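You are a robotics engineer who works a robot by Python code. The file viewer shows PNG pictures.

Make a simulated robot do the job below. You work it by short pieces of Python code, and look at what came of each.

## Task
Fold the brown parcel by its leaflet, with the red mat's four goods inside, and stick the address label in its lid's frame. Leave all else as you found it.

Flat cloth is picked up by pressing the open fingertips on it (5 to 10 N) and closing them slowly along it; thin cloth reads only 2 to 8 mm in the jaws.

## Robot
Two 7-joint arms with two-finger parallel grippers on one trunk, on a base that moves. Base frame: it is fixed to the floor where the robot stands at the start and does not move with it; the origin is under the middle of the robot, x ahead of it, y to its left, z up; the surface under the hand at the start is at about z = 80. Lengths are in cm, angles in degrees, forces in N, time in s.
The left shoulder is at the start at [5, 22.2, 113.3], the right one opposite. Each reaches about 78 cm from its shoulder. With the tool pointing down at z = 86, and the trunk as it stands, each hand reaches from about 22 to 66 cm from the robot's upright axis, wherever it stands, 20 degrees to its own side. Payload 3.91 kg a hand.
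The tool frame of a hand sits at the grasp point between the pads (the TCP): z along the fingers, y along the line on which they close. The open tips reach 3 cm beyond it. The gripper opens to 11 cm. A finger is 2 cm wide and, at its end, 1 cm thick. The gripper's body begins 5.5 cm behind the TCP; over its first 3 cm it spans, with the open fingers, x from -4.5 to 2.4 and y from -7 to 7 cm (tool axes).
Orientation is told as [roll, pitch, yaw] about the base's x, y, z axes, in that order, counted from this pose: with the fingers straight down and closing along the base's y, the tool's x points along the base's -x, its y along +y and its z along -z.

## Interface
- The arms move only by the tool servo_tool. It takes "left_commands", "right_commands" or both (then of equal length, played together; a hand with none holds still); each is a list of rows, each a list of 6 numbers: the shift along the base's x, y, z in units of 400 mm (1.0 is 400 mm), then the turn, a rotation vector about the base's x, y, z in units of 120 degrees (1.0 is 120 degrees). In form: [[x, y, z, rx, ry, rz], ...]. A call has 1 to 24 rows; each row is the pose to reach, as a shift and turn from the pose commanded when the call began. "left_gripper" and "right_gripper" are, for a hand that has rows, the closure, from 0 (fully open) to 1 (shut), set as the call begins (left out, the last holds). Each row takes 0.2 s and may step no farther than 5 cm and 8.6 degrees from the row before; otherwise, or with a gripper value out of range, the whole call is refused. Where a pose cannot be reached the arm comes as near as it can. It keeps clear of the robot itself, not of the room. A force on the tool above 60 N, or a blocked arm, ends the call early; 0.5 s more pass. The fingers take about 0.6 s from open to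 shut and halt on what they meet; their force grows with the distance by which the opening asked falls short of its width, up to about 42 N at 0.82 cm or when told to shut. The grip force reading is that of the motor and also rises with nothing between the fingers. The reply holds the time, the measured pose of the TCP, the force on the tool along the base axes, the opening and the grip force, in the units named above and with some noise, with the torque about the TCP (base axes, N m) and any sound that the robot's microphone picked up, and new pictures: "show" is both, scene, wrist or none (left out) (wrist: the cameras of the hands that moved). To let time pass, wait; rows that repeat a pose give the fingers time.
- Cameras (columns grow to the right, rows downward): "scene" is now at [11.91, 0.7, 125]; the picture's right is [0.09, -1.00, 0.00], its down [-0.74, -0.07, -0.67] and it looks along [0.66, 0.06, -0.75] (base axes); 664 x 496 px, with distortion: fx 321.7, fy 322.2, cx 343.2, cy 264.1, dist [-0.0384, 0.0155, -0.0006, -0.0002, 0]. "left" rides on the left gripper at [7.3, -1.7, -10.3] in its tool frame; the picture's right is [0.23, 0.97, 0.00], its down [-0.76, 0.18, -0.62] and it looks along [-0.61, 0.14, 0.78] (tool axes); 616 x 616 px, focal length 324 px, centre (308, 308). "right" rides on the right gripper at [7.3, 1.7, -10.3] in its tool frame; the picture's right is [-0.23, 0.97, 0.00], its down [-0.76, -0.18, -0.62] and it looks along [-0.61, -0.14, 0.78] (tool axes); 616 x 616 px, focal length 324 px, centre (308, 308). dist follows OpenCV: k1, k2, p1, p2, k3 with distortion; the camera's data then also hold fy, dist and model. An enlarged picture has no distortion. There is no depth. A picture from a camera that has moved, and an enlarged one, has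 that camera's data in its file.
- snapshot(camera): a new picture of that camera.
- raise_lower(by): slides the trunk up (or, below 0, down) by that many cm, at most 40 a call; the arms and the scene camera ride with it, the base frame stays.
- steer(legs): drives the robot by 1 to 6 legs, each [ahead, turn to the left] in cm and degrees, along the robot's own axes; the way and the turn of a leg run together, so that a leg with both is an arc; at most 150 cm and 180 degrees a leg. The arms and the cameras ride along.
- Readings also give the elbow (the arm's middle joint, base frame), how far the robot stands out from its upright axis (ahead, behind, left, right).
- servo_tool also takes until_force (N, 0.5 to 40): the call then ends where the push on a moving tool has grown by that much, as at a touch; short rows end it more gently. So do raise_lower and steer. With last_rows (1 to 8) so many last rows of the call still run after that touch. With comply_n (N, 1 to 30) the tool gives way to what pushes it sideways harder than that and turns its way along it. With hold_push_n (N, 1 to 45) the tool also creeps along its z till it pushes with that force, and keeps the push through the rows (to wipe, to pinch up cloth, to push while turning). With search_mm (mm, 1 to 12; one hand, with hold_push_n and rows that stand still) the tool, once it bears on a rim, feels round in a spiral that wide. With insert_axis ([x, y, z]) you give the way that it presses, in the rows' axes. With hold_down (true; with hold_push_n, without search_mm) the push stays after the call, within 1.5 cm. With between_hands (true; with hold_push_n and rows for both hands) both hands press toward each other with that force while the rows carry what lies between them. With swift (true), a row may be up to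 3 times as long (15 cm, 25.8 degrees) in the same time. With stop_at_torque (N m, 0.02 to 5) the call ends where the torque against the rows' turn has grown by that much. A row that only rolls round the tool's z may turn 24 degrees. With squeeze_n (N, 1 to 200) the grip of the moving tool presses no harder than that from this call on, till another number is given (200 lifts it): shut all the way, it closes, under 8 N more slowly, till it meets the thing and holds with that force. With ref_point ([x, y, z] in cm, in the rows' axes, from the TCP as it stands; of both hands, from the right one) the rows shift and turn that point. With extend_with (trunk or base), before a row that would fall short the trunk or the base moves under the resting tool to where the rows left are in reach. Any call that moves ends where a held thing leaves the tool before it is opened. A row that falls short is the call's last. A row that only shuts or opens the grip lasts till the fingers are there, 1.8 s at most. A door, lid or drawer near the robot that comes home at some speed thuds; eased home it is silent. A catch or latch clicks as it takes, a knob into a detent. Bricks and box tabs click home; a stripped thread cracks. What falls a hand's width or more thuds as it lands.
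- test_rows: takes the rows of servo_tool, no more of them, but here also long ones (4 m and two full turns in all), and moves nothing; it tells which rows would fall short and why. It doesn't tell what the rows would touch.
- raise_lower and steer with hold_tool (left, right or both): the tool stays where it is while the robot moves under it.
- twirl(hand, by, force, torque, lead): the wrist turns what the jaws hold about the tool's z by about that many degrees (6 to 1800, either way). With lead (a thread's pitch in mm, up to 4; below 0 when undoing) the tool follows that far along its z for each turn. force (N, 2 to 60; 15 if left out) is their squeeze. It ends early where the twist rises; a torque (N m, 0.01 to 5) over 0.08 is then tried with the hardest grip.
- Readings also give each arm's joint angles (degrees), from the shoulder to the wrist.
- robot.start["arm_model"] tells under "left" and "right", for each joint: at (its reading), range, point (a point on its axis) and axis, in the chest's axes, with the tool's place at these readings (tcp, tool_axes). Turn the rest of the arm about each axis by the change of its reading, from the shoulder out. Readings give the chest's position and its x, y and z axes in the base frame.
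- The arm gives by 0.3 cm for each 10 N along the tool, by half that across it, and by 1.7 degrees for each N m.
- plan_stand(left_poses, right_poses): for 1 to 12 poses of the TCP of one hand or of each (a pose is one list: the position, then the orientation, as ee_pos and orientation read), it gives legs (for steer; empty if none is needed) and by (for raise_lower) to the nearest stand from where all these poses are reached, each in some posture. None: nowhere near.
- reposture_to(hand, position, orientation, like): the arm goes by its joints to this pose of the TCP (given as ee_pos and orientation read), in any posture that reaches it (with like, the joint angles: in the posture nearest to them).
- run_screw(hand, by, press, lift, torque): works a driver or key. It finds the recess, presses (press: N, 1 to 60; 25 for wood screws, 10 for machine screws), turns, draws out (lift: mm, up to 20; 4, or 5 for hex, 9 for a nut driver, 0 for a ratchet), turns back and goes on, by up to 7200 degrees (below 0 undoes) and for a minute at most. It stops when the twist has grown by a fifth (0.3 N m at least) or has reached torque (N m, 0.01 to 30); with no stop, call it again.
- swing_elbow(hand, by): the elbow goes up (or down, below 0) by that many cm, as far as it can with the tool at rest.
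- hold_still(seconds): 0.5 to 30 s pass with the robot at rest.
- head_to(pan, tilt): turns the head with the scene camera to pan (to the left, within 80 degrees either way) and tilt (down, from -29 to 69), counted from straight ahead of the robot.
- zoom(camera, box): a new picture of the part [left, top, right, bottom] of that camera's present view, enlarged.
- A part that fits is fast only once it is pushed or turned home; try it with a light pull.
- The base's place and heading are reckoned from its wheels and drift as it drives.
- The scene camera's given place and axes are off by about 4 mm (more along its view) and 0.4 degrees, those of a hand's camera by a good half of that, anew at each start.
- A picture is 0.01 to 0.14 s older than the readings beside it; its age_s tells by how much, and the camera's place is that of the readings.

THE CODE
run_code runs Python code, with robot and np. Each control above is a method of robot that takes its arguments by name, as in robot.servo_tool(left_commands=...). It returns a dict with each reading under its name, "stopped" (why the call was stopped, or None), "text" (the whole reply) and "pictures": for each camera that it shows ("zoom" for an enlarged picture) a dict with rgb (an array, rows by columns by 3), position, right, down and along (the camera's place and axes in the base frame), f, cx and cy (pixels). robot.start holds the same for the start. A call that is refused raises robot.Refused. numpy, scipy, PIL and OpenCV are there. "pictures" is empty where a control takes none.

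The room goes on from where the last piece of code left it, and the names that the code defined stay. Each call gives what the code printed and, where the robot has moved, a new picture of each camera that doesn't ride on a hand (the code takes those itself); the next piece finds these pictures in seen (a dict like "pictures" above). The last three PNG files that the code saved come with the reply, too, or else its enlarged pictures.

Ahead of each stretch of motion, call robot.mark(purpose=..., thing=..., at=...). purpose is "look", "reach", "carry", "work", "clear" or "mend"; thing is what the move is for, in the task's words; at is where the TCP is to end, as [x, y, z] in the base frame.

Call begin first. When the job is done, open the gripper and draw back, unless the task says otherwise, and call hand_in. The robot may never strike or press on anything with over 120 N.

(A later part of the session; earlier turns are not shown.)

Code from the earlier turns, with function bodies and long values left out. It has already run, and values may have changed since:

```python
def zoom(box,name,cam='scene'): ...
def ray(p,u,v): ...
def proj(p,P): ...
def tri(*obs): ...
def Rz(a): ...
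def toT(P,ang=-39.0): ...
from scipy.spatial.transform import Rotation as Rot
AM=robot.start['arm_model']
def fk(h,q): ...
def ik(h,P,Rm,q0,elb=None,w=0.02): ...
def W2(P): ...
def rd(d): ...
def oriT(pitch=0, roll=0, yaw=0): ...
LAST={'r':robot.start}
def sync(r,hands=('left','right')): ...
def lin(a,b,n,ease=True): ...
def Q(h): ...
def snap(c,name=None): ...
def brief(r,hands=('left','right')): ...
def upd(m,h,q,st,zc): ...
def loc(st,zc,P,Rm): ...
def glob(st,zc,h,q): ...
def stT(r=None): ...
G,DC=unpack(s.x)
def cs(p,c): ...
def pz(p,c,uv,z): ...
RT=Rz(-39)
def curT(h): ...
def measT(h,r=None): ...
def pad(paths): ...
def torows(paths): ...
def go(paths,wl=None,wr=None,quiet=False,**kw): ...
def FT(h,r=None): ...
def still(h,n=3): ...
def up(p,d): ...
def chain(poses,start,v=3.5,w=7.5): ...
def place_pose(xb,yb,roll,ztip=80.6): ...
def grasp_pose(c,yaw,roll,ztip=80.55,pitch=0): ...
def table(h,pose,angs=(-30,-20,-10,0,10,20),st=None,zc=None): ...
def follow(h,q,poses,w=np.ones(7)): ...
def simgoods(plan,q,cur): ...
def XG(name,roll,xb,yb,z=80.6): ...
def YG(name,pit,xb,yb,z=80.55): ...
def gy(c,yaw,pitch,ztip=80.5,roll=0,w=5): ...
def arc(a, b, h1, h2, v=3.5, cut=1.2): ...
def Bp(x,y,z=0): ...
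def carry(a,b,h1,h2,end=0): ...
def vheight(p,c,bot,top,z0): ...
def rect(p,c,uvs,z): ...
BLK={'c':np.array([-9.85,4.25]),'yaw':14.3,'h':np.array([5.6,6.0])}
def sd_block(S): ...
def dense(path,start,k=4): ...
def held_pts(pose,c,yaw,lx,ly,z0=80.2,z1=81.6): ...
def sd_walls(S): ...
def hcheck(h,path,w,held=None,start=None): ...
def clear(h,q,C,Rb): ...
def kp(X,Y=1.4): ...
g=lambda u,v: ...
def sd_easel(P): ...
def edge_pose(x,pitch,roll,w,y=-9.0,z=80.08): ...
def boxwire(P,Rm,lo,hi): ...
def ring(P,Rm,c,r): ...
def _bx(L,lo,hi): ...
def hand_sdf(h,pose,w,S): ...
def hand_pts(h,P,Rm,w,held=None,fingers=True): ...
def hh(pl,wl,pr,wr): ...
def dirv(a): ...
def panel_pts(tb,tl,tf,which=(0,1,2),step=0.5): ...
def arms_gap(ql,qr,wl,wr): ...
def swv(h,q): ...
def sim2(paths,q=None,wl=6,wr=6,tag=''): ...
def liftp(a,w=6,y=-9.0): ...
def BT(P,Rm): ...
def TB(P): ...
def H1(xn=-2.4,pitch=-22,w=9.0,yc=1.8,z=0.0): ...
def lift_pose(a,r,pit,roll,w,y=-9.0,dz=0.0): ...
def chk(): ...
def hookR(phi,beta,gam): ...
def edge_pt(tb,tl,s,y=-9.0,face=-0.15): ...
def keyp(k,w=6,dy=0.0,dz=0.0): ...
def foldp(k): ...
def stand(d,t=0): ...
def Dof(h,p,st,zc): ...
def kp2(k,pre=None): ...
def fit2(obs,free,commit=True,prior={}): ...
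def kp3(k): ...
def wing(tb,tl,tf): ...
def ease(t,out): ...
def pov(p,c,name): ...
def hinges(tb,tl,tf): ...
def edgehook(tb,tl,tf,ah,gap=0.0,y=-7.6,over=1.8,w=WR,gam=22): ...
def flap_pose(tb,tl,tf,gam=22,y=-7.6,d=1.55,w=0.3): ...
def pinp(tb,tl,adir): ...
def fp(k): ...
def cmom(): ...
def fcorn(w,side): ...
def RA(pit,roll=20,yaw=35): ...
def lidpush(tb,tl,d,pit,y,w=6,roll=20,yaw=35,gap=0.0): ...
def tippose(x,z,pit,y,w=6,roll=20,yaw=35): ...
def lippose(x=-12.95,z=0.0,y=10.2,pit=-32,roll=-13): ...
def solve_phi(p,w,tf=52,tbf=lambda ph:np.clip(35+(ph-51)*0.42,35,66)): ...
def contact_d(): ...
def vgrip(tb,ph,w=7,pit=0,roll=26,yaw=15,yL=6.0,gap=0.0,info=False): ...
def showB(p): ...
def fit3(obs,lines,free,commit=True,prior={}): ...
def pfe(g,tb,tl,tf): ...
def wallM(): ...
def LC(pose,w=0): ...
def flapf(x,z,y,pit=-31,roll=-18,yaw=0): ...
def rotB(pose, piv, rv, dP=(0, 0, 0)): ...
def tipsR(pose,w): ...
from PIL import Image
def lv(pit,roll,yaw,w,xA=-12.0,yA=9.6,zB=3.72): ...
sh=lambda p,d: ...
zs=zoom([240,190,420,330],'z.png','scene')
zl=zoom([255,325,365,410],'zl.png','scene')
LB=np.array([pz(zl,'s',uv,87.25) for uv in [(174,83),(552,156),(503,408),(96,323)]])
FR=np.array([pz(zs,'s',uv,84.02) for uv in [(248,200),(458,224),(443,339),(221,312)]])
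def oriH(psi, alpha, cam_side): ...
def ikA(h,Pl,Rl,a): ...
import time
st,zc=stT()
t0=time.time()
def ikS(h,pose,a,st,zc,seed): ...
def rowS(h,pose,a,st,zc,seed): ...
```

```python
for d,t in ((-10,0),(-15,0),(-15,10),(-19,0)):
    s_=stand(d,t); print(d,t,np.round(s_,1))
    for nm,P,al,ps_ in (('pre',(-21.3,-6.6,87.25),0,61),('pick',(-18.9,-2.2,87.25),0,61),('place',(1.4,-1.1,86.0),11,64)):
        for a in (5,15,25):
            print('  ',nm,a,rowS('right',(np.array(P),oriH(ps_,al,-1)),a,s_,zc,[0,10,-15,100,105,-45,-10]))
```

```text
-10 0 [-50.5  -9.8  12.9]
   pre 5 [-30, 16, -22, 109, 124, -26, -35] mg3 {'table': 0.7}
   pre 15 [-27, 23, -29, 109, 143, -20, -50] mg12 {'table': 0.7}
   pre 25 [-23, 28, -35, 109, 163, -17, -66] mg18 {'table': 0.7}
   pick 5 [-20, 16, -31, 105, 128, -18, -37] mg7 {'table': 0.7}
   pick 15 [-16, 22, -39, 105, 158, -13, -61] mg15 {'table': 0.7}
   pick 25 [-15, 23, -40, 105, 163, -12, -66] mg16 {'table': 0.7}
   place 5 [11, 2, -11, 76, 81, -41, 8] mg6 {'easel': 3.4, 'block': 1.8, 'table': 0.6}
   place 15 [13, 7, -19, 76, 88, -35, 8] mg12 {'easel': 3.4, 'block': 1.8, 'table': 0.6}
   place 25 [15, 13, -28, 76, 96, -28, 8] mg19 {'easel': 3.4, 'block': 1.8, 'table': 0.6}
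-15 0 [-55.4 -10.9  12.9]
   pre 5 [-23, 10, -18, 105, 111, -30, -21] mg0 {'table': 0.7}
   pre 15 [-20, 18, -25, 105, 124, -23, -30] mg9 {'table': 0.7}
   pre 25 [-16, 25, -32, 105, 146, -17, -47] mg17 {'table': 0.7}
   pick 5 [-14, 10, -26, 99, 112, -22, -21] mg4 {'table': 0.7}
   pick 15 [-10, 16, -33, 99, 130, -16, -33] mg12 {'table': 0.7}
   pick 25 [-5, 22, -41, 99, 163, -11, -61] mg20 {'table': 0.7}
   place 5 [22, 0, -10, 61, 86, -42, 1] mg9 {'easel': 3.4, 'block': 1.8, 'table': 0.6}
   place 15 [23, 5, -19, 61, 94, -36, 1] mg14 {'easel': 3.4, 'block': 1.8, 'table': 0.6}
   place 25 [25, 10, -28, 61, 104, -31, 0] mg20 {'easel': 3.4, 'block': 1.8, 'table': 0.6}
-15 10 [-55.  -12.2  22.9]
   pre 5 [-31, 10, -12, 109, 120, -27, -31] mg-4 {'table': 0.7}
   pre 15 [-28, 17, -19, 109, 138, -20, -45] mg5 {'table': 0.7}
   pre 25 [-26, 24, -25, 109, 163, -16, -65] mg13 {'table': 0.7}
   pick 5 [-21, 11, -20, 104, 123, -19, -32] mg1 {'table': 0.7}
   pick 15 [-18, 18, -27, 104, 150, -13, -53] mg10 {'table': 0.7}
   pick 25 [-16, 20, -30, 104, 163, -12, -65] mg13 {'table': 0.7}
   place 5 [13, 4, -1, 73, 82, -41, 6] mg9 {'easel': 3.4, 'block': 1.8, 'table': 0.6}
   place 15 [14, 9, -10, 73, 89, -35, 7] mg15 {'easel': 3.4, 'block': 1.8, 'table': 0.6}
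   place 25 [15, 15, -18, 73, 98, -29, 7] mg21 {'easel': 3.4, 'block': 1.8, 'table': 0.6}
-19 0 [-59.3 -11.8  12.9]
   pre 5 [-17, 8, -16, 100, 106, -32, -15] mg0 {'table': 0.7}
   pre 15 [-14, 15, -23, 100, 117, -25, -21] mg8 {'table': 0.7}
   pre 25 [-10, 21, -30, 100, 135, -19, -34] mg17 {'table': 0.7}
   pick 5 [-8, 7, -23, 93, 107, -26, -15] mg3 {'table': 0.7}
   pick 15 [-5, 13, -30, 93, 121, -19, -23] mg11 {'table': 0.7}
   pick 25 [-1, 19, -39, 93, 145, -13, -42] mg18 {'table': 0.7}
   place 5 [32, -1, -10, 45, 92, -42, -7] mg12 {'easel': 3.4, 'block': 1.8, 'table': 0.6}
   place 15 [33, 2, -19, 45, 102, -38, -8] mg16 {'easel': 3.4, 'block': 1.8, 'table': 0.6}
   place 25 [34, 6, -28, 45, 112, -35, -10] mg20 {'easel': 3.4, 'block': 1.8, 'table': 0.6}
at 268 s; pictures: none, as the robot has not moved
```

```python
PSI=68
Rp=oriH(PSI,0,-1); PK=(np.array([-18.86,-2.45,87.3]),Rp); PRE=(PK[0]-4.6*Rp[:,2],Rp)
r0=curT('right'); rm=measT('right'); l0=curT('left')
R1=(rm[0]+np.array([0.5,-0.2,3.2]),rm[1])
def slerp(Ra,Rb,t): return Rot.from_rotvec(t*Rot.from_matrix(Rb@Ra.T).as_rotvec()).as_matrix()@Ra
R2=(np.array([-1.0,0.5,94.0]),slerp(rm[1],Rp,0.5))
ra=still(r0,1) if False else []
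ra=[r0]+lin(r0,R1,2,ease=False)+chain([R2],R1,v=3.0)
La=sh(l0,(-1.6,0.2,0.7)); Lb=(l0[0]+np.array([-1.5,0.5,9.0]),l0[1])
la=[La]+chain([Lb],La,v=2.5)
q,m,gap=sim2({'right':ra,'left':la},wl=0,wr=5.5); hcheck('right',ra,5.5); hcheck('left',la,0)
def simS(paths,q,st,zc,tag=''):
    q=dict(q); m={}; lim={}; err=0
    paths=pad(paths)
    for i in range(len(next(iter(paths.values())))):
        for h in paths:
            P,Rm=loc(st,zc,*paths[h][i]); q[h]=follow(h,q[h],[(P,Rm)])[-1]; upd(m,h,q[h],st,zc); err=max(err,np.linalg.norm(fk(h,q[h])[0]-P))
            lo,hi=np.array(AM[h]['range']).T; mg=np.r_[np.minimum(q[h]-lo,hi-q[h]),q[h][1]+0.42*q[h][0]-0.5]; k=int(mg.argmin())
            if mg[k]<lim.get(h,(0,999))[1]: lim[h]=(k+1,round(float(mg[k])))
    print(tag,{k:v for k,v in rd(m).items() if v<3},('ERR %.2f'%err if err>0.05 else ''),lim,{h[0]:(q[h].round().astype(int).tolist(),'sw%d'%swv(h,q[h])) for h in paths}); return q,m
mm={}
for d in np.linspace(0,-15,8):
    for h in q: upd(mm,h,q[h],stand(d),zc)
print('drive',{k:v for k,v in rd(mm).items() if v<4})
s1=stand(-15); g0=glob(s1,zc,'right',q['right'])[:2]; print(g0[0].round(1))
MID=(np.array([-20.5,-7.5,91.0]),slerp(rm[1],Rp,0.9))
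q2,m=simS({'right':chain([MID,PRE],g0,v=2.5)},q,s1,zc,'pre'); hcheck('right',chain([MID,PRE],g0,v=2.5),3,start=g0)
q3,m=simS({'right':chain([PK],PRE,v=1.5)},q2,s1,zc,'pick')
def tilt(R_,b,yaw=0): return Rz(yaw)@Rot.from_euler('x',-b,degrees=True).as_matrix()@R_
PL=(np.array([1.6,-1.0,86.6]),tilt(Rp,14,3))
q4,m=simS({'right':chain([(PK[0]+[0,0,4],Rp),(np.array([-8,-2,93.]),tilt(Rp,10,2)),(PL[0]+[0,0,4],PL[1]),PL],PK,v=3)},q3,s1,zc,'place')
```

```text
{'lhandle': 0.7, 'lblock': 2.9} gap 8.0  {'right': (8, 0), 'left': (8, 9)} {'r': ([0, 1, -14, 116, 44, -72, 29], 'sw0'), 'l': ([-1, 13, -10, 130, 29, -94, 20], 'sw14')}
right hand: block 4.9 walls -0.2
left hand: block 2.5 walls 0.4
drive {'lwall': 3.7, 'lhandle': 0.7}
[-15.6  -2.8  94. ]
pre {'rtable': 0.7}  {'right': (8, 0)} {'r': ([-20, 9, -13, 102, 104, -41, -14], 'sw7')}
right hand: block 1.1 walls 9.0
pick {'rtable': 0.7}  {'right': (8, 0)} {'r': ([-14, 6, -19, 98, 101, -36, -12], 'sw2')}
place {'reasel': 2.6, 'rblock': 2.9, 'rtable': 1.2}  {'right': (8, 2)} {'r': ([27, 6, -20, 58, 94, -44, -3], 'sw17')}
at 268 s; pictures: none, as the robot has not moved
```

```python
R1=(rm[0]+np.array([0.5,-0.2,3.2]),rm[1]); R2=(np.array([8.0,4.5,93.5]),rm[1])
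ra=[r0]+lin(r0,R1,2,ease=False)+chain([R2],R1,v=3.0)
La=sh(l0,(-1.6,0.1,0.7)); Lb=(l0[0]+np.array([-1.0,-0.8,7.7]),l0[1])
la=[La]+chain([Lb],La,v=2.2)
q,m,gap=sim2({'right':ra,'left':la},wl=0,wr=5.5); hcheck('right',ra,5.5); hcheck('left',la,0)
mm={}; bl={}
for d in np.linspace(0,-15,16):
    for h,w in (('left',0),('right',5.5)):
        upd(mm,h,q[h],stand(d),zc); P,Rm,_=glob(stand(d),zc,h,q[h]); S,rr_=hand_pts(h,P,Rm,w); bl[h]=min(bl.get(h,9),(sd_block(S)-rr_).min())
print('drive',{k:v for k,v in rd(mm).items() if v<4},bl)
RP=(PRE[0]+np.array([-0.5,-1.0,1.5]),Rp)
for a_ in (18,22,26):
    qt=ikS('right',RP,a_,s1,zc,[-15,15,-25,100,115,-30,-20]); mm={}; b=9; zl_=99; gp=99
    for t in np.linspace(0,1,25):
        qq=q['right']+(qt-q['right'])*t; upd(mm,'right',qq,s1,zc); P,Rm,_=glob(s1,zc,'right',qq); S,rr_=hand_pts('right',P,Rm,5.5); b=min(b,(sd_block(S)-rr_).min())
        gp=min(gp,hh(glob(s1,zc,'left',q['left'])[:2],0,(P,Rm),5.5))
    print(a_,qt.round(0),{k:v for k,v in rd(mm).items() if v<4},'block %.1f gap %.1f'%(b,gp))
    q3,m=simS({'right':chain([PRE,PK],RP,v=1.5)},dict(q,right=qt),s1,zc,'  pick')
    q4,m=simS({'right':chain([(PK[0]+[0,0,4],Rp),(np.array([-8,-2,93.]),tilt(Rp,10,2)),(PL[0]+[0,0,4],PL[1]),PL],PK,v=3)},q3,s1,zc,'  place')
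print([glob(s1,zc,'right',q['right']+(qt-q['right'])*t)[0].round(0).tolist() for t in np.linspace(0,1,9)])
```

```text
{'lhandle': 1.4, 'lblock': 2.9} gap 8.1  {'right': (8, 4), 'left': (8, 9)} {'r': ([30, -5, -23, 89, 26, -91, 26], 'sw8'), 'l': ([-1, 11, -12, 128, 26, -91, 20], 'sw12')}
right hand: block 5.8 walls -0.2
left hand: block 2.5 walls 0.4
drive {'lhandle': 1.4} {'left': np.float64(1.632092805537871), 'right': np.float64(1.901158083390328)}
18 [-20.  17. -18. 107. 110. -34. -14.] {'rblock': 1.7, 'rtable': 2.2} block -2.3 gap 2.9
  pick {'rtable': 0.7}  {'right': (8, 5)} {'r': ([-12, 10, -23, 98, 107, -32, -14], 'sw8')}
  place {'reasel': 2.6, 'rblock': 2.9, 'rtable': 1.2}  {'right': (8, 7)} {'r': ([29, 9, -27, 58, 101, -40, -4], 'sw25')}
22 [-19.  20. -20. 107. 114. -31. -16.] {'rblock': 1.7, 'rtable': 2.2} block -2.2 gap 2.9
  pick {'rtable': 0.7}  {'right': (8, 8)} {'r': ([-11, 13, -26, 98, 111, -29, -16], 'sw12')}
  place {'reasel': 2.6, 'rblock': 2.9, 'rtable': 1.2}  {'right': (8, 11)} {'r': ([30, 12, -32, 58, 107, -37, -5], 'sw31')}
26 [-18.  22. -23. 107. 119. -29. -19.] {'rblock': 1.6, 'rtable': 2.2} block -1.9 gap 2.9
  pick {'rtable': 0.7}  {'right': (8, 11)} {'r': ([-9, 16, -29, 98, 116, -26, -19], 'sw16')}
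  place {'reasel': 2.6, 'rblock': 2.9, 'rtable': 1.2}  {'right': (8, 15)} {'r': ([32, 15, -39, 58, 114, -34, -7], 'sw38')}
[[-7.0, 1.0, 94.0], [-9.0, 2.0, 91.0], [-12.0, 2.0, 90.0], [-15.0, 2.0, 90.0], [-17.0, 1.0, 90.0], [-19.0, -0.0, 90.0], [-20.0, -3.0, 90.0], [-20.0, -5.0, 90.0], [-21.0, -8.0, 89.0]]
at 268 s; pictures: none, as the robot has not moved
```

```python
g0=glob(s1,zc,'right',q['right'])[:2]; print(g0[0].round(1))
for nm,way in (('A',[(np.array([-14,-6,95.]),slerp(g0[1],Rp,0.5)),(np.array([-21,-8.5,91.]),slerp(g0[1],Rp,0.95))]),
               ('B',[(np.array([-12,-9,94.]),slerp(g0[1],Rp,0.35)),(np.array([-19,-11,90.]),slerp(g0[1],Rp,0.8))]),
               ('C',[(np.array([-14,-9,93.]),slerp(g0[1],Rp,0.2)),(np.array([-21,-12,89.]),slerp(g0[1],Rp,0.7))])):
    pth=chain(way+[PRE],g0,v=3)
    for a_ in (None,16,22):
        qq=dict(q)
        if a_: qq['right']=ikS('right',g0,a_,s1,zc,q['right'])
        q2,m=simS({'right':pth},qq,s1,zc,'%s %s'%(nm,a_))
    hcheck('right',pth,3,start=g0)
# a higher joint move
for z0_,z1_ in ((97,93),(99,95)):
    qa=simS({'right':chain([R1,(np.array([7.0,3.5,z0_]),rm[1])],r0,v=3)},{h:Q(h) for h in q},st,zc,'lift')[0]
    RP=(np.array([-21.5,-9,z1_]),Rp); qt=ikS('right',RP,22,s1,zc,[-15,15,-25,100,115,-30,-20]); b=9; mm={}
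    for t in np.linspace(0,1,25):
        qq=qa['right']+(qt-qa['right'])*t; upd(mm,'right',qq,s1,zc); P,Rm,_=glob(s1,zc,'right',qq); S,rr_=hand_pts('right',P,Rm,5.5); b=min(b,(sd_block(S)-rr_).min())
    print(z0_,z1_,qt.round(0),'block %.1f'%b,{k:v for k,v in rd(mm).items() if v<5}); simS({'right':chain([PRE,PK],RP,v=2)},dict(qa,right=qt),s1,zc,'  pick')
```

```text
[-6.6  1.2 93.5]
A None {'rtable': 0.7}  {'right': (8, 0)} {'r': ([-20, 9, -13, 102, 104, -41, -14], 'sw7')}
A 16 {'rtable': 0.7}  {'right': (8, 0)} {'r': ([-20, 9, -13, 102, 104, -41, -14], 'sw7')}
A 22 {'rtable': 0.7}  {'right': (8, 0)} {'r': ([-20, 9, -13, 102, 104, -41, -14], 'sw7')}
right hand: block 1.3 walls 5.9
B None {'rtable': 0.7}  {'right': (8, 0)} {'r': ([-20, 9, -13, 102, 104, -41, -14], 'sw7')}
B 16 {'rtable': 0.7}  {'right': (8, 0)} {'r': ([-20, 9, -13, 102, 104, -41, -14], 'sw7')}
B 22 {'rtable': 0.7}  {'right': (8, 0)} {'r': ([-20, 9, -13, 102, 104, -41, -14], 'sw7')}
right hand: block 1.5 walls 5.9
C None {'rtable': 0.7}  {'right': (8, 0)} {'r': ([-20, 9, -13, 102, 104, -41, -14], 'sw7')}
C 16 {'rtable': 0.7}  {'right': (8, 0)} {'r': ([-20, 9, -13, 102, 104, -41, -14], 'sw7')}
C 22 {'rtable': 0.7}  {'right': (8, 0)} {'r': ([-20, 9, -13, 102, 104, -41, -14], 'sw7')}
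right hand: block 1.5 walls 5.7
lift {}  {'right': (8, 5)} {'r': ([31, -4, -22, 96, 26, -98, 29], 'sw8')}
97 93 [-23.  20. -15. 117. 103. -33.  -2.] block 0.8 {'rblock': 4.5}
  pick {'rtable': 0.7}  {'right': (8, 2)} {'r': ([-13, 8, -20, 98, 104, -35, -13], 'sw5')}
lift {}  {'right': (8, 5)} {'r': ([34, -5, -22, 97, 27, -101, 30], 'sw8')}
99 95 [-23.  20. -15. 121.  97. -33.   5.] block 2.3 {}
  pick {'rtable': 0.7}  {'right': (8, 1)} {'r': ([-13, 7, -19, 98, 102, -36, -12], 'sw3')}
at 268 s; pictures: none, as the robot has not moved
```

```python
for y0_,z0_,P1,sw in ((-2,95,(-21.5,-11,91),26),(-4,95,(-21.5,-11,91),26),(-4,96,(-21.5,-10.5,92),28),(-2,97,(-21.5,-10.5,92.5),28)):
    R2=(np.array([6.5,y0_,z0_]),rm[1]); pth=chain([R1,R2],r0,v=3)
    qa=simS({'right':pth},{h:Q(h) for h in q},st,zc,'lift')[0]
    RP=(np.array(P1,float),Rp); qt=ikS('right',RP,sw,s1,zc,[-15,15,-25,100,115,-30,-20]); b=9; mm={}; zl_=99
    for d in np.linspace(0,-15,8): upd(mm,'right',qa['right'],stand(d),zc)
    for t in np.linspace(0,1,25):
        qq=qa['right']+(qt-qa['right'])*t; upd(mm,'right',qq,s1,zc); P,Rm,_=glob(s1,zc,'right',qq); S,rr_=hand_pts('right',P,Rm,5.5); b=min(b,(sd_block(S)-rr_).min()); zl_=min(zl_,P[2])
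    print(y0_,z0_,P1,qt.round(0),'block %.1f zmin %.1f'%(b,zl_),{k:v for k,v in rd(mm).items() if v<6}); q3,_=simS({'right':chain([PRE,PK],RP,v=2)},dict(qa,right=qt),s1,zc,'  pick')
    simS({'right':chain([(PK[0]+[0,0,4],Rp),(np.array([-8,-2,93.]),tilt(Rp,10,2)),(PL[0]+[0,0,4],PL[1]),PL],PK,v=3)},q3,s1,zc,'  place')
```

```text
lift {}  {'right': (8, 5)} {'r': ([25, 2, -18, 102, 30, -99, 25], 'sw10')}
-2 95 (-21.5, -11, 91) [-25.  20. -12. 113. 110. -37.  -9.] block -0.4 zmin 91.0 {'rtable': 4.4}
  pick {'rtable': 0.7}  {'right': (8, 3)} {'r': ([-13, 9, -21, 98, 105, -34, -13], 'sw6')}
  place {'reasel': 2.6, 'rblock': 2.9, 'rtable': 1.2}  {'right': (8, 6)} {'r': ([28, 8, -24, 58, 98, -41, -3], 'sw22')}
lift {}  {'right': (8, 5)} {'r': ([24, 5, -16, 105, 32, -100, 24], 'sw11')}
-4 95 (-21.5, -11, 91) [-25.  20. -12. 113. 110. -37.  -9.] block 0.0 zmin 91.0 {'rtable': 4.4}
  pick {'rtable': 0.7}  {'right': (8, 3)} {'r': ([-13, 9, -21, 98, 105, -34, -13], 'sw6')}
  place {'reasel': 2.6, 'rblock': 2.9, 'rtable': 1.2}  {'right': (8, 6)} {'r': ([28, 8, -24, 58, 98, -41, -3], 'sw22')}
lift {}  {'right': (8, 5)} {'r': ([25, 4, -16, 105, 33, -101, 25], 'sw10')}
-4 96 (-21.5, -10.5, 92) [-24.  22. -15. 115. 110. -33.  -8.] block 0.8 zmin 92.0 {'rtable': 5.4}
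  pick {'rtable': 0.7}  {'right': (8, 5)} {'r': ([-12, 10, -23, 98, 107, -32, -14], 'sw8')}
  place {'reasel': 2.6, 'rblock': 2.9, 'rtable': 1.2}  {'right': (8, 7)} {'r': ([29, 9, -27, 58, 101, -40, -4], 'sw25')}
lift {}  {'right': (8, 5)} {'r': ([27, 2, -18, 104, 31, -102, 26], 'sw9')}
-2 97 (-21.5, -10.5, 92.5) [-24.  22. -15. 116. 109. -33.  -6.] block 1.2 zmin 92.5 {'rtable': 5.9}
  pick {'rtable': 0.7}  {'right': (8, 4)} {'r': ([-12, 10, -22, 98, 106, -33, -14], 'sw7')}
  place {'reasel': 2.6, 'rblock': 2.9, 'rtable': 1.2}  {'right': (8, 7)} {'r': ([28, 9, -26, 58, 100, -40, -3], 'sw24')}
at 268 s; pictures: none, as the robot has not moved
```

```python
R2=(np.array([8.0,4.0,94.0]),rm[1])
ra=[r0]+lin(r0,R1,2,ease=False)+chain([R2],R1,v=3.0)
q,m,gap=sim2({'right':ra,'left':la},wl=0,wr=5.5)
assert m['lhandle']>0.8 and m['reasel']>2 and gap>2
robot.mark(purpose='clear',thing="the closed brown parcel",at=list(W2(R2[0])))
r=go({'right':ra,'left':la})
zs=zoom([240,200,420,340],'z.png','scene'); pl=snap('left','l.png'); pr=snap('right','r.png')
```

```text
{'lhandle': 1.4, 'lblock': 2.9} gap 8.1  {'right': (8, 4), 'left': (8, 9)} {'r': ([31, -4, -23, 90, 26, -93, 26], 'sw8'), 'l': ([-1, 11, -12, 128, 26, -91, 20], 'sw12')}
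right T [ 8.18  4.04 94.02] o [26.1, -17.5, -25.3] F [-1.   0.1 -0.5] w 5.45 g 0.0 q [31.0, -3.0, -24.0, 90.0, 26.0, -92.0, 27.0] elb [-15. -22.  98.]
left T [-6.38 12.77 91.53] o [-23.2, -26.1, -24.2] F [ 0.2  0.2 -0.4] w 0.0 g 31.6 q [-1.0, 12.0, -12.0, 128.0, 25.0, -91.0, 21.0] elb [-41.  21.  93.]
stopped None t 269.9 []
at 270 s; pictures: scene, z.png, l.png, r.png
```

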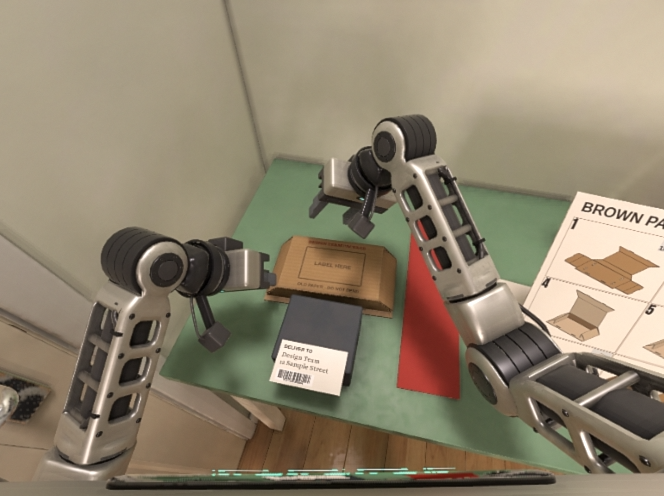

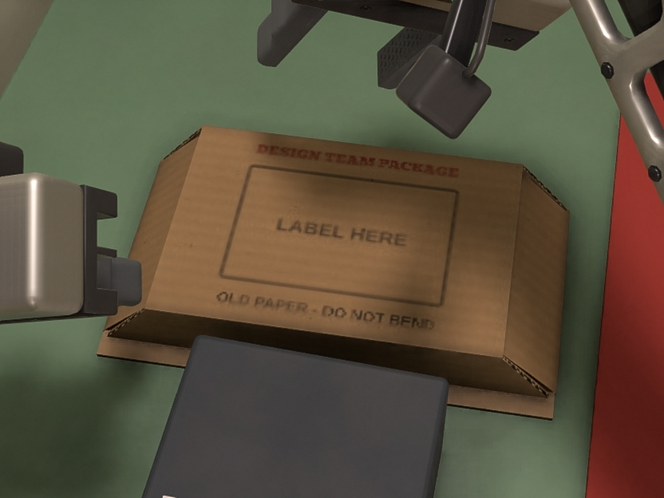

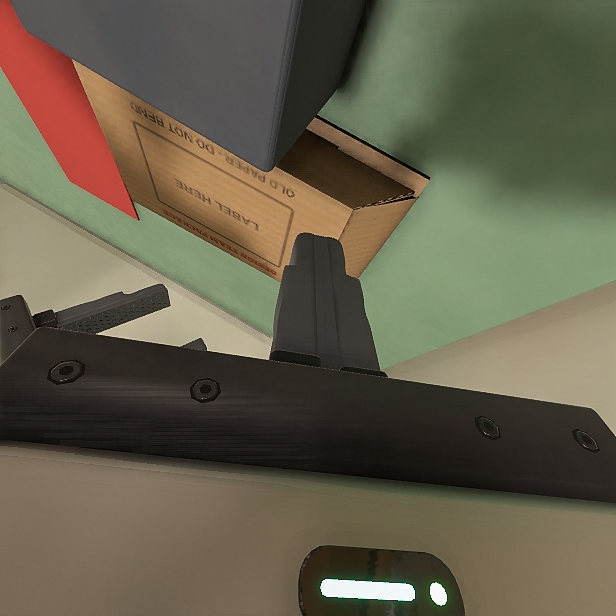

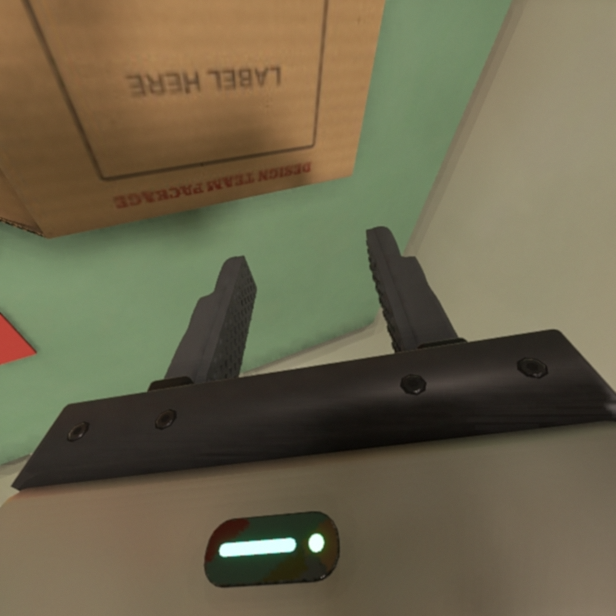

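```python
zf=zoom([290,238,372,295],'zf.png','scene'); zfl=zoom([110,90,320,300],'zfl.png','left'); zfr=zoom([20,0,360,240],'zfr.png','right')
```

```text
at 270 s; pictures: zf.png, zfl.png, zfr.png
```

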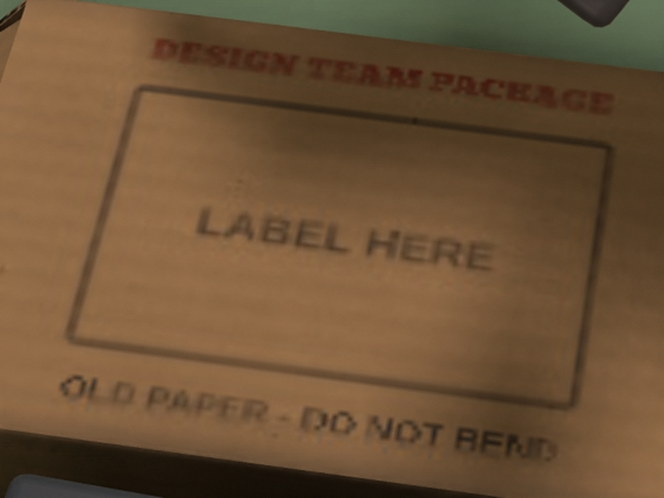

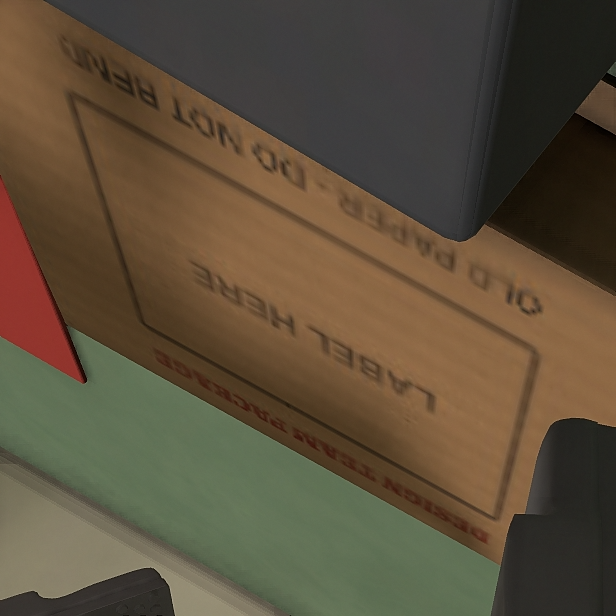

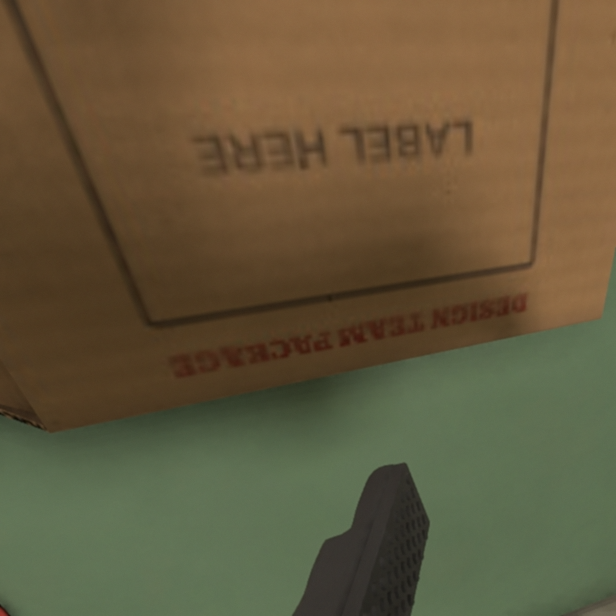

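```python
S_,L_,R_=cs(zf,'s'),cs(zfl,'l'),cs(zfr,'r'); FR=[]
for o in ([(S_,138,88),(L_,499,520),(R_,534,265)],[(S_,611,146),(L_,145,326),(R_,151,325)],[(S_,574,407),(L_,70,92)],[(S_,69,339),(L_,538,352)]):
    X,e=tri(*o); FR.append(toT(X)); print(toT(X).round(2),e)
FR=np.array(FR); print(FR.mean(0).round(2),np.linalg.norm(np.diff(np.vstack([FR,FR[:1]]),axis=0),axis=1).round(2))
v=(FR[0]-FR[1]+FR[3]-FR[2]); print('yaw',np.degrees(np.arctan2(-v[0],v[1])))
FR_before=FR.copy(); LB_before=LB.copy()
robot.mark(purpose='reach',thing='the address label',at=list(W2(PRE[0])))
r=robot.steer(legs=[[-15,0]]); LAST['r']=r; sync(r,('left','right')); brief(r); print(stT())
```

```text
[ 6.52  9.73 84.02] [0.06, 0.06, 0.03]
[ 7.17 -1.69 84.13] [0.02, 0.08, 0.08]
[-5.000e-02 -2.180e+00  8.412e+01] [0.01, 0.01]
[-0.64  9.22 83.98] [0.03, 0.03]
[ 3.25  3.77 84.06] [11.44  7.23 11.42  7.17]
yaw 3.0870016504668953
left T [-20.98   9.53  91.52] o [-23.2, -26.1, -24.1] F [-0.  -0.4  0.6] w 0.0 g 31.9 q [-1.0, 12.0, -12.0, 128.0, 25.0, -91.0, 21.0] elb [-55.  18.  93.]
right T [-6.32  0.94 93.88] o [26.1, -17.4, -25.2] F [ 0.4  0.  -0.7] w 5.45 g 0.2 q [31.0, -3.0, -24.0, 90.0, 26.0, -92.0, 27.0] elb [-29. -25.  98.]
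stopped None t 271.5 []
((np.float64(-55.05241547089313), np.float64(-10.751658049815678), np.float64(12.978190527561711)), np.float64(122.11))
at 272 s; pictures: scene
```

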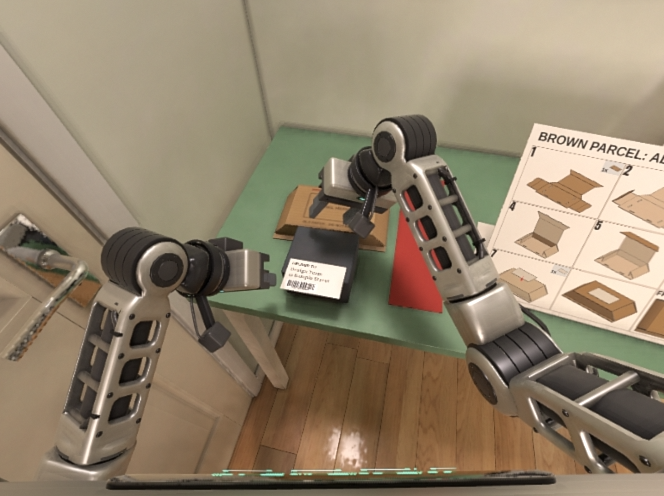

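```python
ze=zoom([480,230,664,350],'ze.png','scene'); zl=zoom([270,235,370,315],'zl.png','scene'); ze2=zoom([470,110,664,280],'ze2.png','scene')
```

```text
at 272 s; pictures: ze.png, zl.png, ze2.png
```

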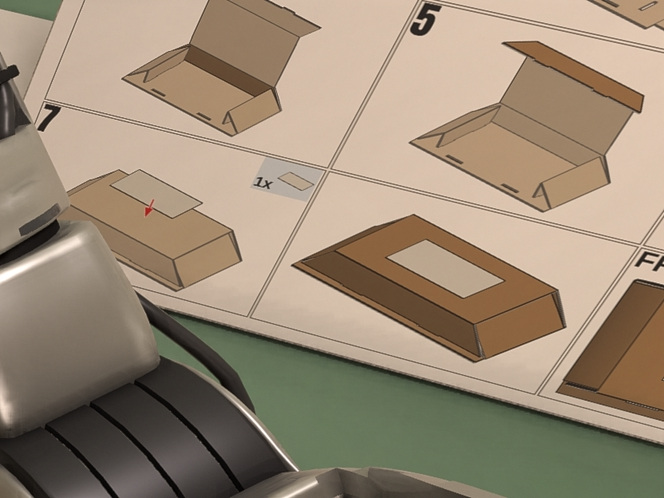

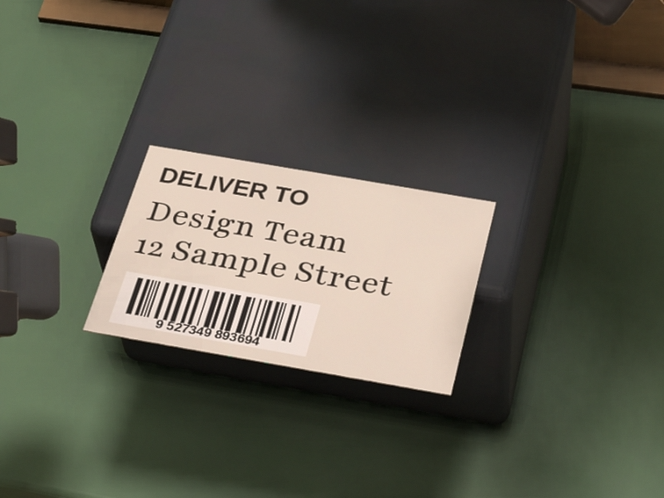

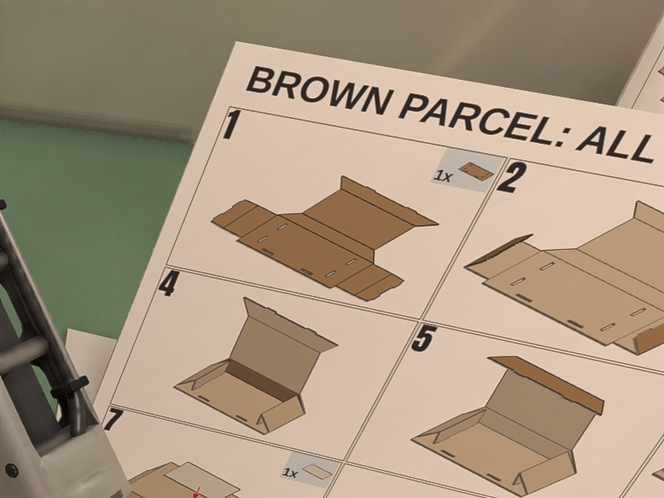

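```python
LB=np.array([pz(zl,'s',uv,87.25) for uv in [(149,145),(496,202),(451,395),(83,330)]]); print(LB.round(2), np.linalg.norm(np.diff(np.vstack([LB,LB[:1]]),axis=0),axis=1).round(2)); print((LB-LB_before).round(2))
print('lip',[np.round(pz(zl,'s',uv,80.34),2) for uv in [(39,17),(660,88)]], np.round(BT([-12.95,12.02,0],np.eye(3))[0],2))
st,zc=stT(); r0=curT('right'); l0=curT('left')
def tipdown(P,pit=-33,roll=-18,yaw=0):
    Rm=oriT(pit,roll,yaw); C=np.array([[a_,b_,c_] for a_ in (-.96,.96) for b_,c_ in ((-1,2.6),(-.6,2.97),(.6,2.97),(1,2.6))])@Rm.T; c=C[C[:,2].argmin()]
    return (np.array(P,float)-c,Rm)
LH=tipdown((1.5,12.0,88.0),-30,-15); LPp=tipdown((3.0,8.0,84.1),-30,-15)
la=chain([(np.array([-10,11.5,92.0]),slerp(l0[1],LH[1],0.5)),LH],l0,v=2.5)
ra=chain([(np.array([-14,-6,95.]),slerp(r0[1],Rp,0.5)),(np.array([-21.3,-9.0,91.]),slerp(r0[1],Rp,0.95)),(PRE[0]-1.0*Rp[:,2],Rp)],r0,v=2.6)
q,m,gap=sim2({'right':ra,'left':la},wl=0,wr=3); hcheck('right',ra,3); hcheck('left',la,0); print(len(ra),len(la))
sim2({'left':chain([LPp],LH)},q=q,wl=0,wr=3)
t=robot.test_rows(**torows(pad({'right':ra,'left':la}))); print(t['text'])
```

```text
[[-13.55   7.68  87.25]
 [-13.31  -2.33  87.25]
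 [-19.52  -2.48  87.25]
 [-19.74   7.51  87.25]] [10.01  6.21  9.99  6.2 ]
[[0.13 0.32 0.  ]
 [0.15 0.28 0.  ]
 [0.11 0.27 0.  ]
 [0.11 0.27 0.  ]]
lip [array([-4.58, 15.46, 80.34]), array([-2.96, -5.74, 80.34])] [-4.61 15.21 80.34]
 {'rtable': 0.7, 'lhandle': 2.8} gap 8.1  {'right': (8, 0), 'left': (8, 12)} {'r': ([-22, 10, -12, 104, 105, -42, -15], 'sw9'), 'l': ([37, 4, -17, 74, 25, -78, 8], 'sw13')}
right hand: block 2.1 walls 6.3
left hand: block 1.6 walls 4.1
12 10
 {} gap 14.5  {'left': (8, 14)} {'l': ([38, -1, -20, 65, 22, -69, 9], 'sw11')}
every row is in reach
at 272 s; pictures: scene
```

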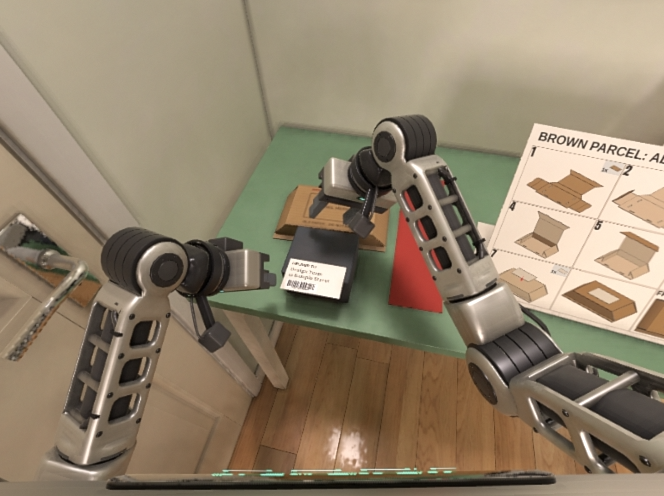

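```python
OFF=np.array([0.12,0.28,0]); BLK['c']=BLK['c']+OFF[:2]; G['x0']+=OFF[0]; G['y0']+=OFF[1]; FR=FR_before+OFF
PK=(np.array([-18.86,-2.45,87.3])+OFF,Rp); PRE=(PK[0]-5.2*Rp[:,2],Rp)
ra=chain([(np.array([-14,-6,95.]),slerp(r0[1],Rp,0.5)),(np.array([-21.0,-8.6,91.]),slerp(r0[1],Rp,0.95)),PRE],r0,v=2.6)
q,m,gap=sim2({'right':ra,'left':la},wl=0,wr=3); b,_=hcheck('right',ra,3); assert b>1.2 and m['lhandle']>1
robot.mark(purpose='reach',thing='the address label',at=list(W2(PK[0])))
r=go({'right':ra,'left':la},wr=3); print(swv('right',Q('right')),PRE[0])
pr=snap('right','r.png'); zl=zoom([270,235,400,335],'zl.png','scene')
```

```text
{'rtable': 0.7, 'lhandle': 2.8} gap 8.1  {'right': (8, 0), 'left': (8, 12)} {'r': ([-21, 9, -13, 103, 105, -41, -14], 'sw8'), 'l': ([37, 4, -17, 74, 25, -78, 8], 'sw13')}
right hand: block 1.8 walls 6.3
right T [-20.75  -6.96  87.38] o [90.0, -0.3, -61.0] F [ 0.3 -0.3 -0.2] w 3.04 g 0.1 q [-23.0, -3.0, -3.0, 103.0, 93.0, -54.0, -12.0] elb [-55. -32.  94.]
left T [ 0.93 12.2  91.08] o [-17.2, -28.8, -30.2] F [-0.2  0.5 -0.6] w 0.0 g 31.4 q [37.0, 4.0, -18.0, 74.0, 26.0, -77.0, 8.0] elb [-36.  18. 100.]
stopped None t 275.0 []
-7.365325426662134 [-20.68795429  -6.99135604  87.3       ]
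at 275 s; pictures: scene, r.png, zl.png
```

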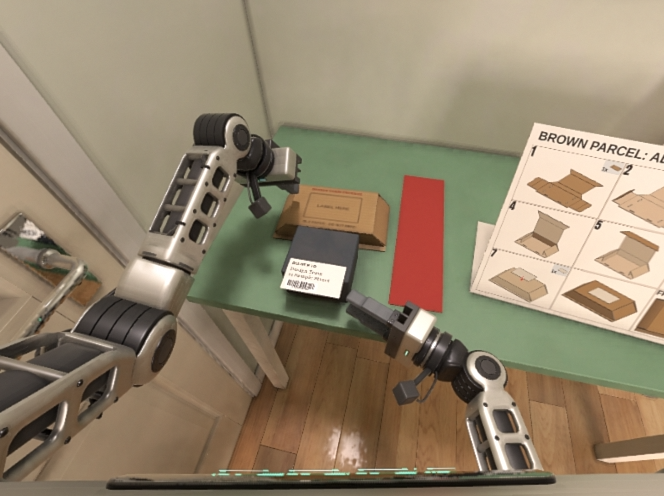

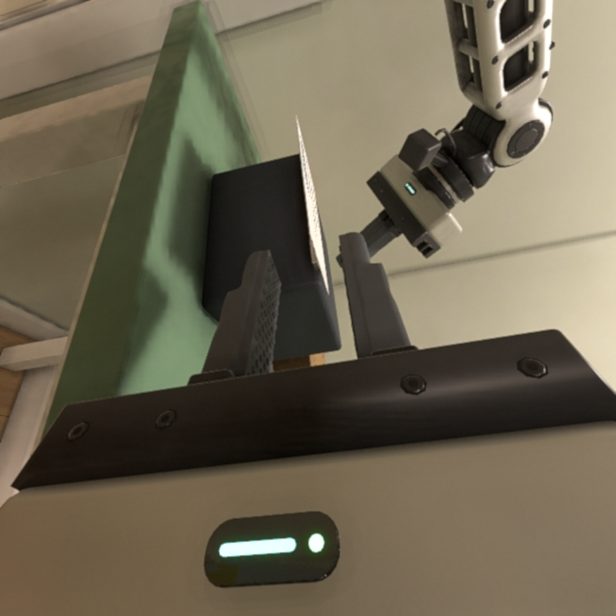

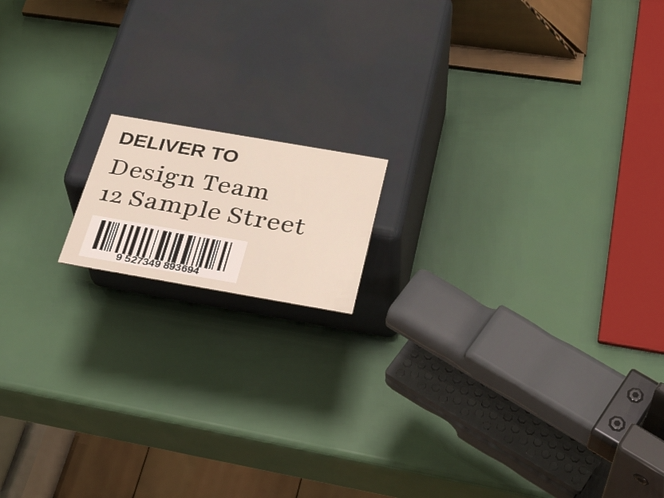

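```python
zr=zoom([200,100,420,320],'zr.png','right')
R_=cs(zr,'r'); print(proj(R_,W2(LB)).round(0))
P,Rm=measT('right'); print((np.array([pz(zl,'s',uv,z_) for uv,z_ in (((419,270),P[2]+1.52+0.8),)])).round(2))
tipc=np.array([[x,y,2.97] for x in (-.96,.96) for y in (-1.52,1.52)])@Rm.T+P; print(tipc.round(2),proj(cs(zl,'s'),W2(tipc)).round(0),proj(R_,W2(tipc)).round(0))
```

```text
[[310. 255.]
 [348. 549.]
 [294. 380.]
 [258.  50.]]
[[-18.86  -4.5   89.7 ]]
[[-18.74  -4.56  85.87]
 [-18.75  -4.56  88.91]
 [-20.52  -3.85  85.85]
 [-20.53  -3.84  88.89]] [[419. 326.]
 [421. 280.]
 [386. 369.]
 [387. 324.]] [[237. 514.]
 [407. 481.]
 [206. 419.]
 [388. 381.]]
at 275 s; pictures: zr.png
```

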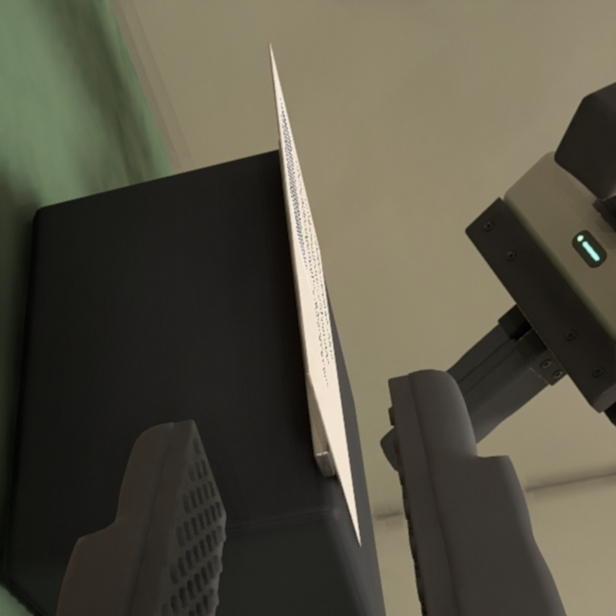

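```python
S_=cs(zl,'s')
for nm,a_,b_ in (('FL',(58,263),(270,42)),('FR',(353,313),(308,372)),('BR',(388,159),(361,546))):
    X,e=tri((S_,*a_),(R_,*b_)); print(nm,toT(X).round(2),e)
zr2=zoom([280,200,350,300],'zr2.png','right')
im=(np.clip((zr2['rgb']/255.)**0.55,0,1)*255).astype(np.uint8); Image.fromarray(im).save('zr2b.png'); print(zr2['rgb'].shape)
```

```text
FL [-19.94   7.37  87.56] [0.01, 0.01]
FR [-19.66  -2.52  87.54] [0.03, 0.03]
BR [-13.49  -2.39  87.57] [0.03, 0.03]
(616, 616, 3)
at 275 s; pictures: zr2.png, zr2b.png
```

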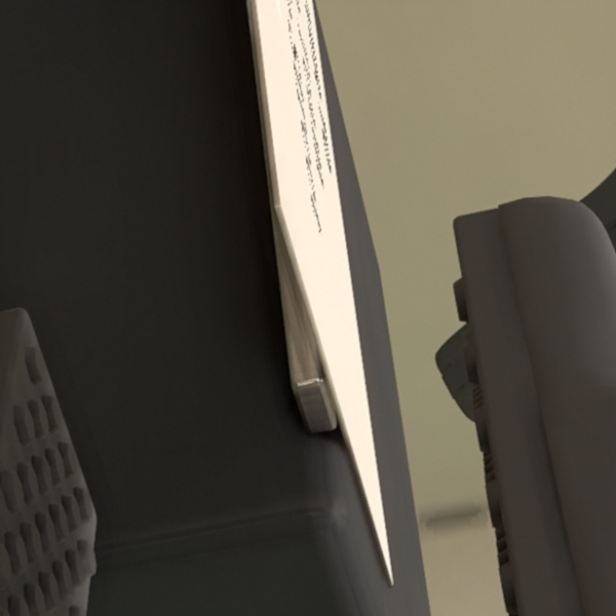

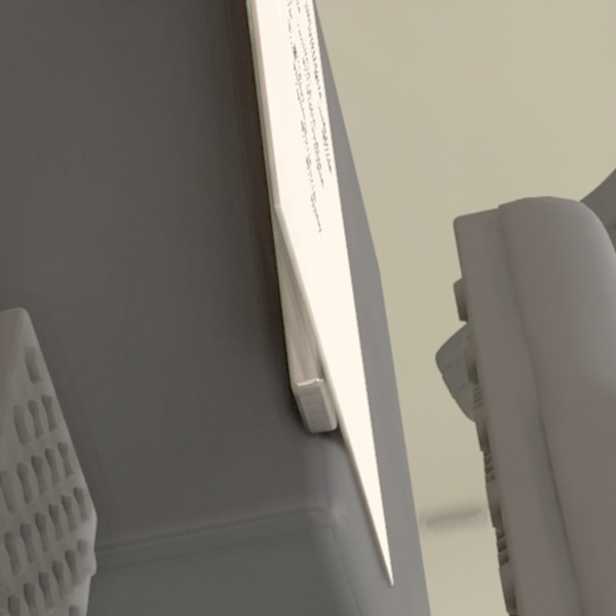

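```python
def py(p,c,uv,Y):
    C,d=ray(cs(p,c),*uv); C=toT(C); d=d@RT; return C+d*(Y-C[1])/d[1]
for Y in (-2.45,-2.0,-1.5):
    print(Y,[py(zr2,'r',uv,Y).round(2).tolist() for uv in [(320,380),(297,385),(310,430),(336,428)]])
print('block corner',[py(zr2,'r',(340,515),Y).round(2).tolist() for Y in (-3.3,-3.6)])
print('block front-left top',py(zr,'r',(279,151),8.3).round(2),'bottom',py(zr,'r',(36,210),8.3).round(2))
```

```text
-2.45 [[-17.25, -2.45, 87.44], [-17.24, -2.45, 87.23], [-16.53, -2.45, 87.22], [-16.48, -2.45, 87.46]]
-2.0 [[-16.67, -2.0, 87.38], [-16.66, -2.0, 87.16], [-15.92, -2.0, 87.15], [-15.88, -2.0, 87.4]]
-1.5 [[-16.03, -1.5, 87.32], [-16.02, -1.5, 87.08], [-15.25, -1.5, 87.07], [-15.2, -1.5, 87.33]]
block corner [[-16.29, -3.3, 87.38], [-16.73, -3.6, 87.42]]
block front-left top [-16.58   8.3   87.07] bottom [-16.58   8.3   80.16]
at 275 s; pictures: none, as the robot has not moved
```

```python
LB=np.array([pz(zl,'s',uv,87.56) for uv in [(111,114),(388,159),(353,313),(58,263)]]); print(LB.round(2))
PK=(np.array([-18.6,0.0,87.54])-2.97*Rp[:,2],Rp); r0=curT('right')
ra=lin(r0,PK,4)
q,m,gap=sim2({'right':ra},wl=0,wr=3); hcheck('right',ra,3)
robot.mark(purpose='reach',thing='the address label',at=list(W2(PK[0])))
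r=go({'right':ra},wr=3)
zr=zoom([200,100,420,320],'zr.png','right'); zl=zoom([270,235,370,315],'zl.png','scene')
```

```text
[[-13.75   7.55  87.56]
 [-13.5   -2.37  87.56]
 [-19.66  -2.54  87.56]
 [-19.95   7.37  87.56]]
 {'rtable': 0.7} gap 13.7  {'right': (8, 0)} {'r': ([-16, 7, -19, 100, 101, -36, -12], 'sw2')}
right hand: block 1.0 walls 9.0
right T [-19.77  -2.64  87.77] o [90.0, -0.3, -61.0] F [-0.3 -0.1  1. ] w 3.04 g 0.0 q [-18.0, 1.0, -14.0, 100.0, 95.0, -42.0, -11.0] elb [-52. -33.  93.]
stopped None t 276.2 []
at 276 s; pictures: scene, zr.png, zl.png
```

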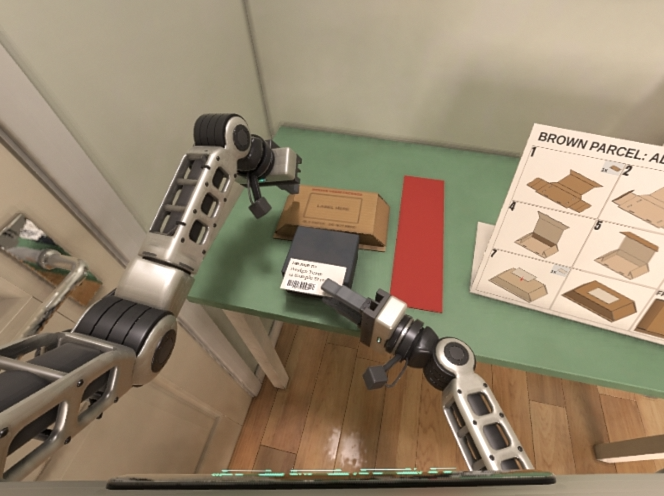

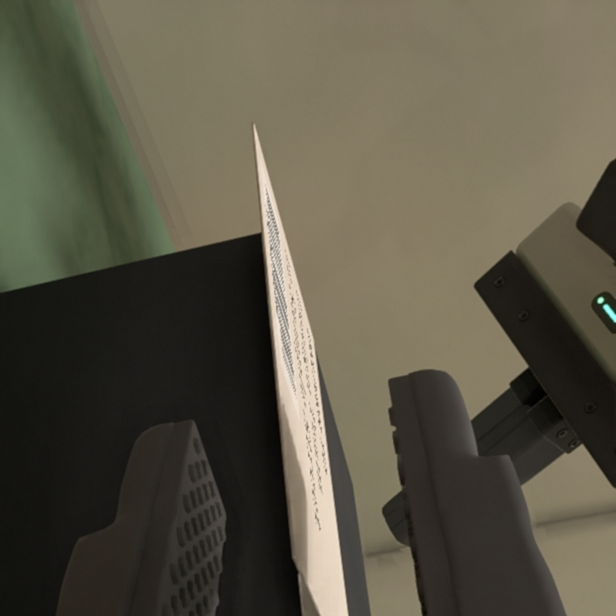

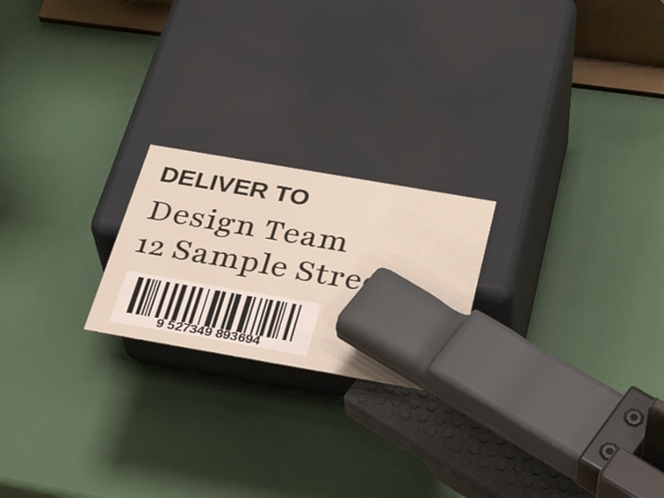

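```python
P1=(PK[0]+np.array([0,0,-0.17]),Rp)
robot.mark(purpose='reach',thing='the address label',at=list(W2(P1[0])))
r=go({'right':[P1]*4},wr=0,squeeze_n=25); print(FT('right'))
zr=zoom([200,100,420,320],'zr.png','right'); zl=zoom([270,235,370,315],'zl.png','scene')
```

```text
right T [-19.85  -2.81  87.52] o [90.1, -0.4, -61.0] F [-1.5 -0.5  1.5] w 0.03 g 10.0 q [-18.0, 1.0, -13.0, 100.0, 95.0, -42.0, -12.0] elb [-52. -33.  93.]
stopped None t 277.3 []
(array([0.01, 0.03, 0.24]), array([ 0.086, -0.059, -0.03 ]))
at 277 s; pictures: scene, zr.png, zl.png
```

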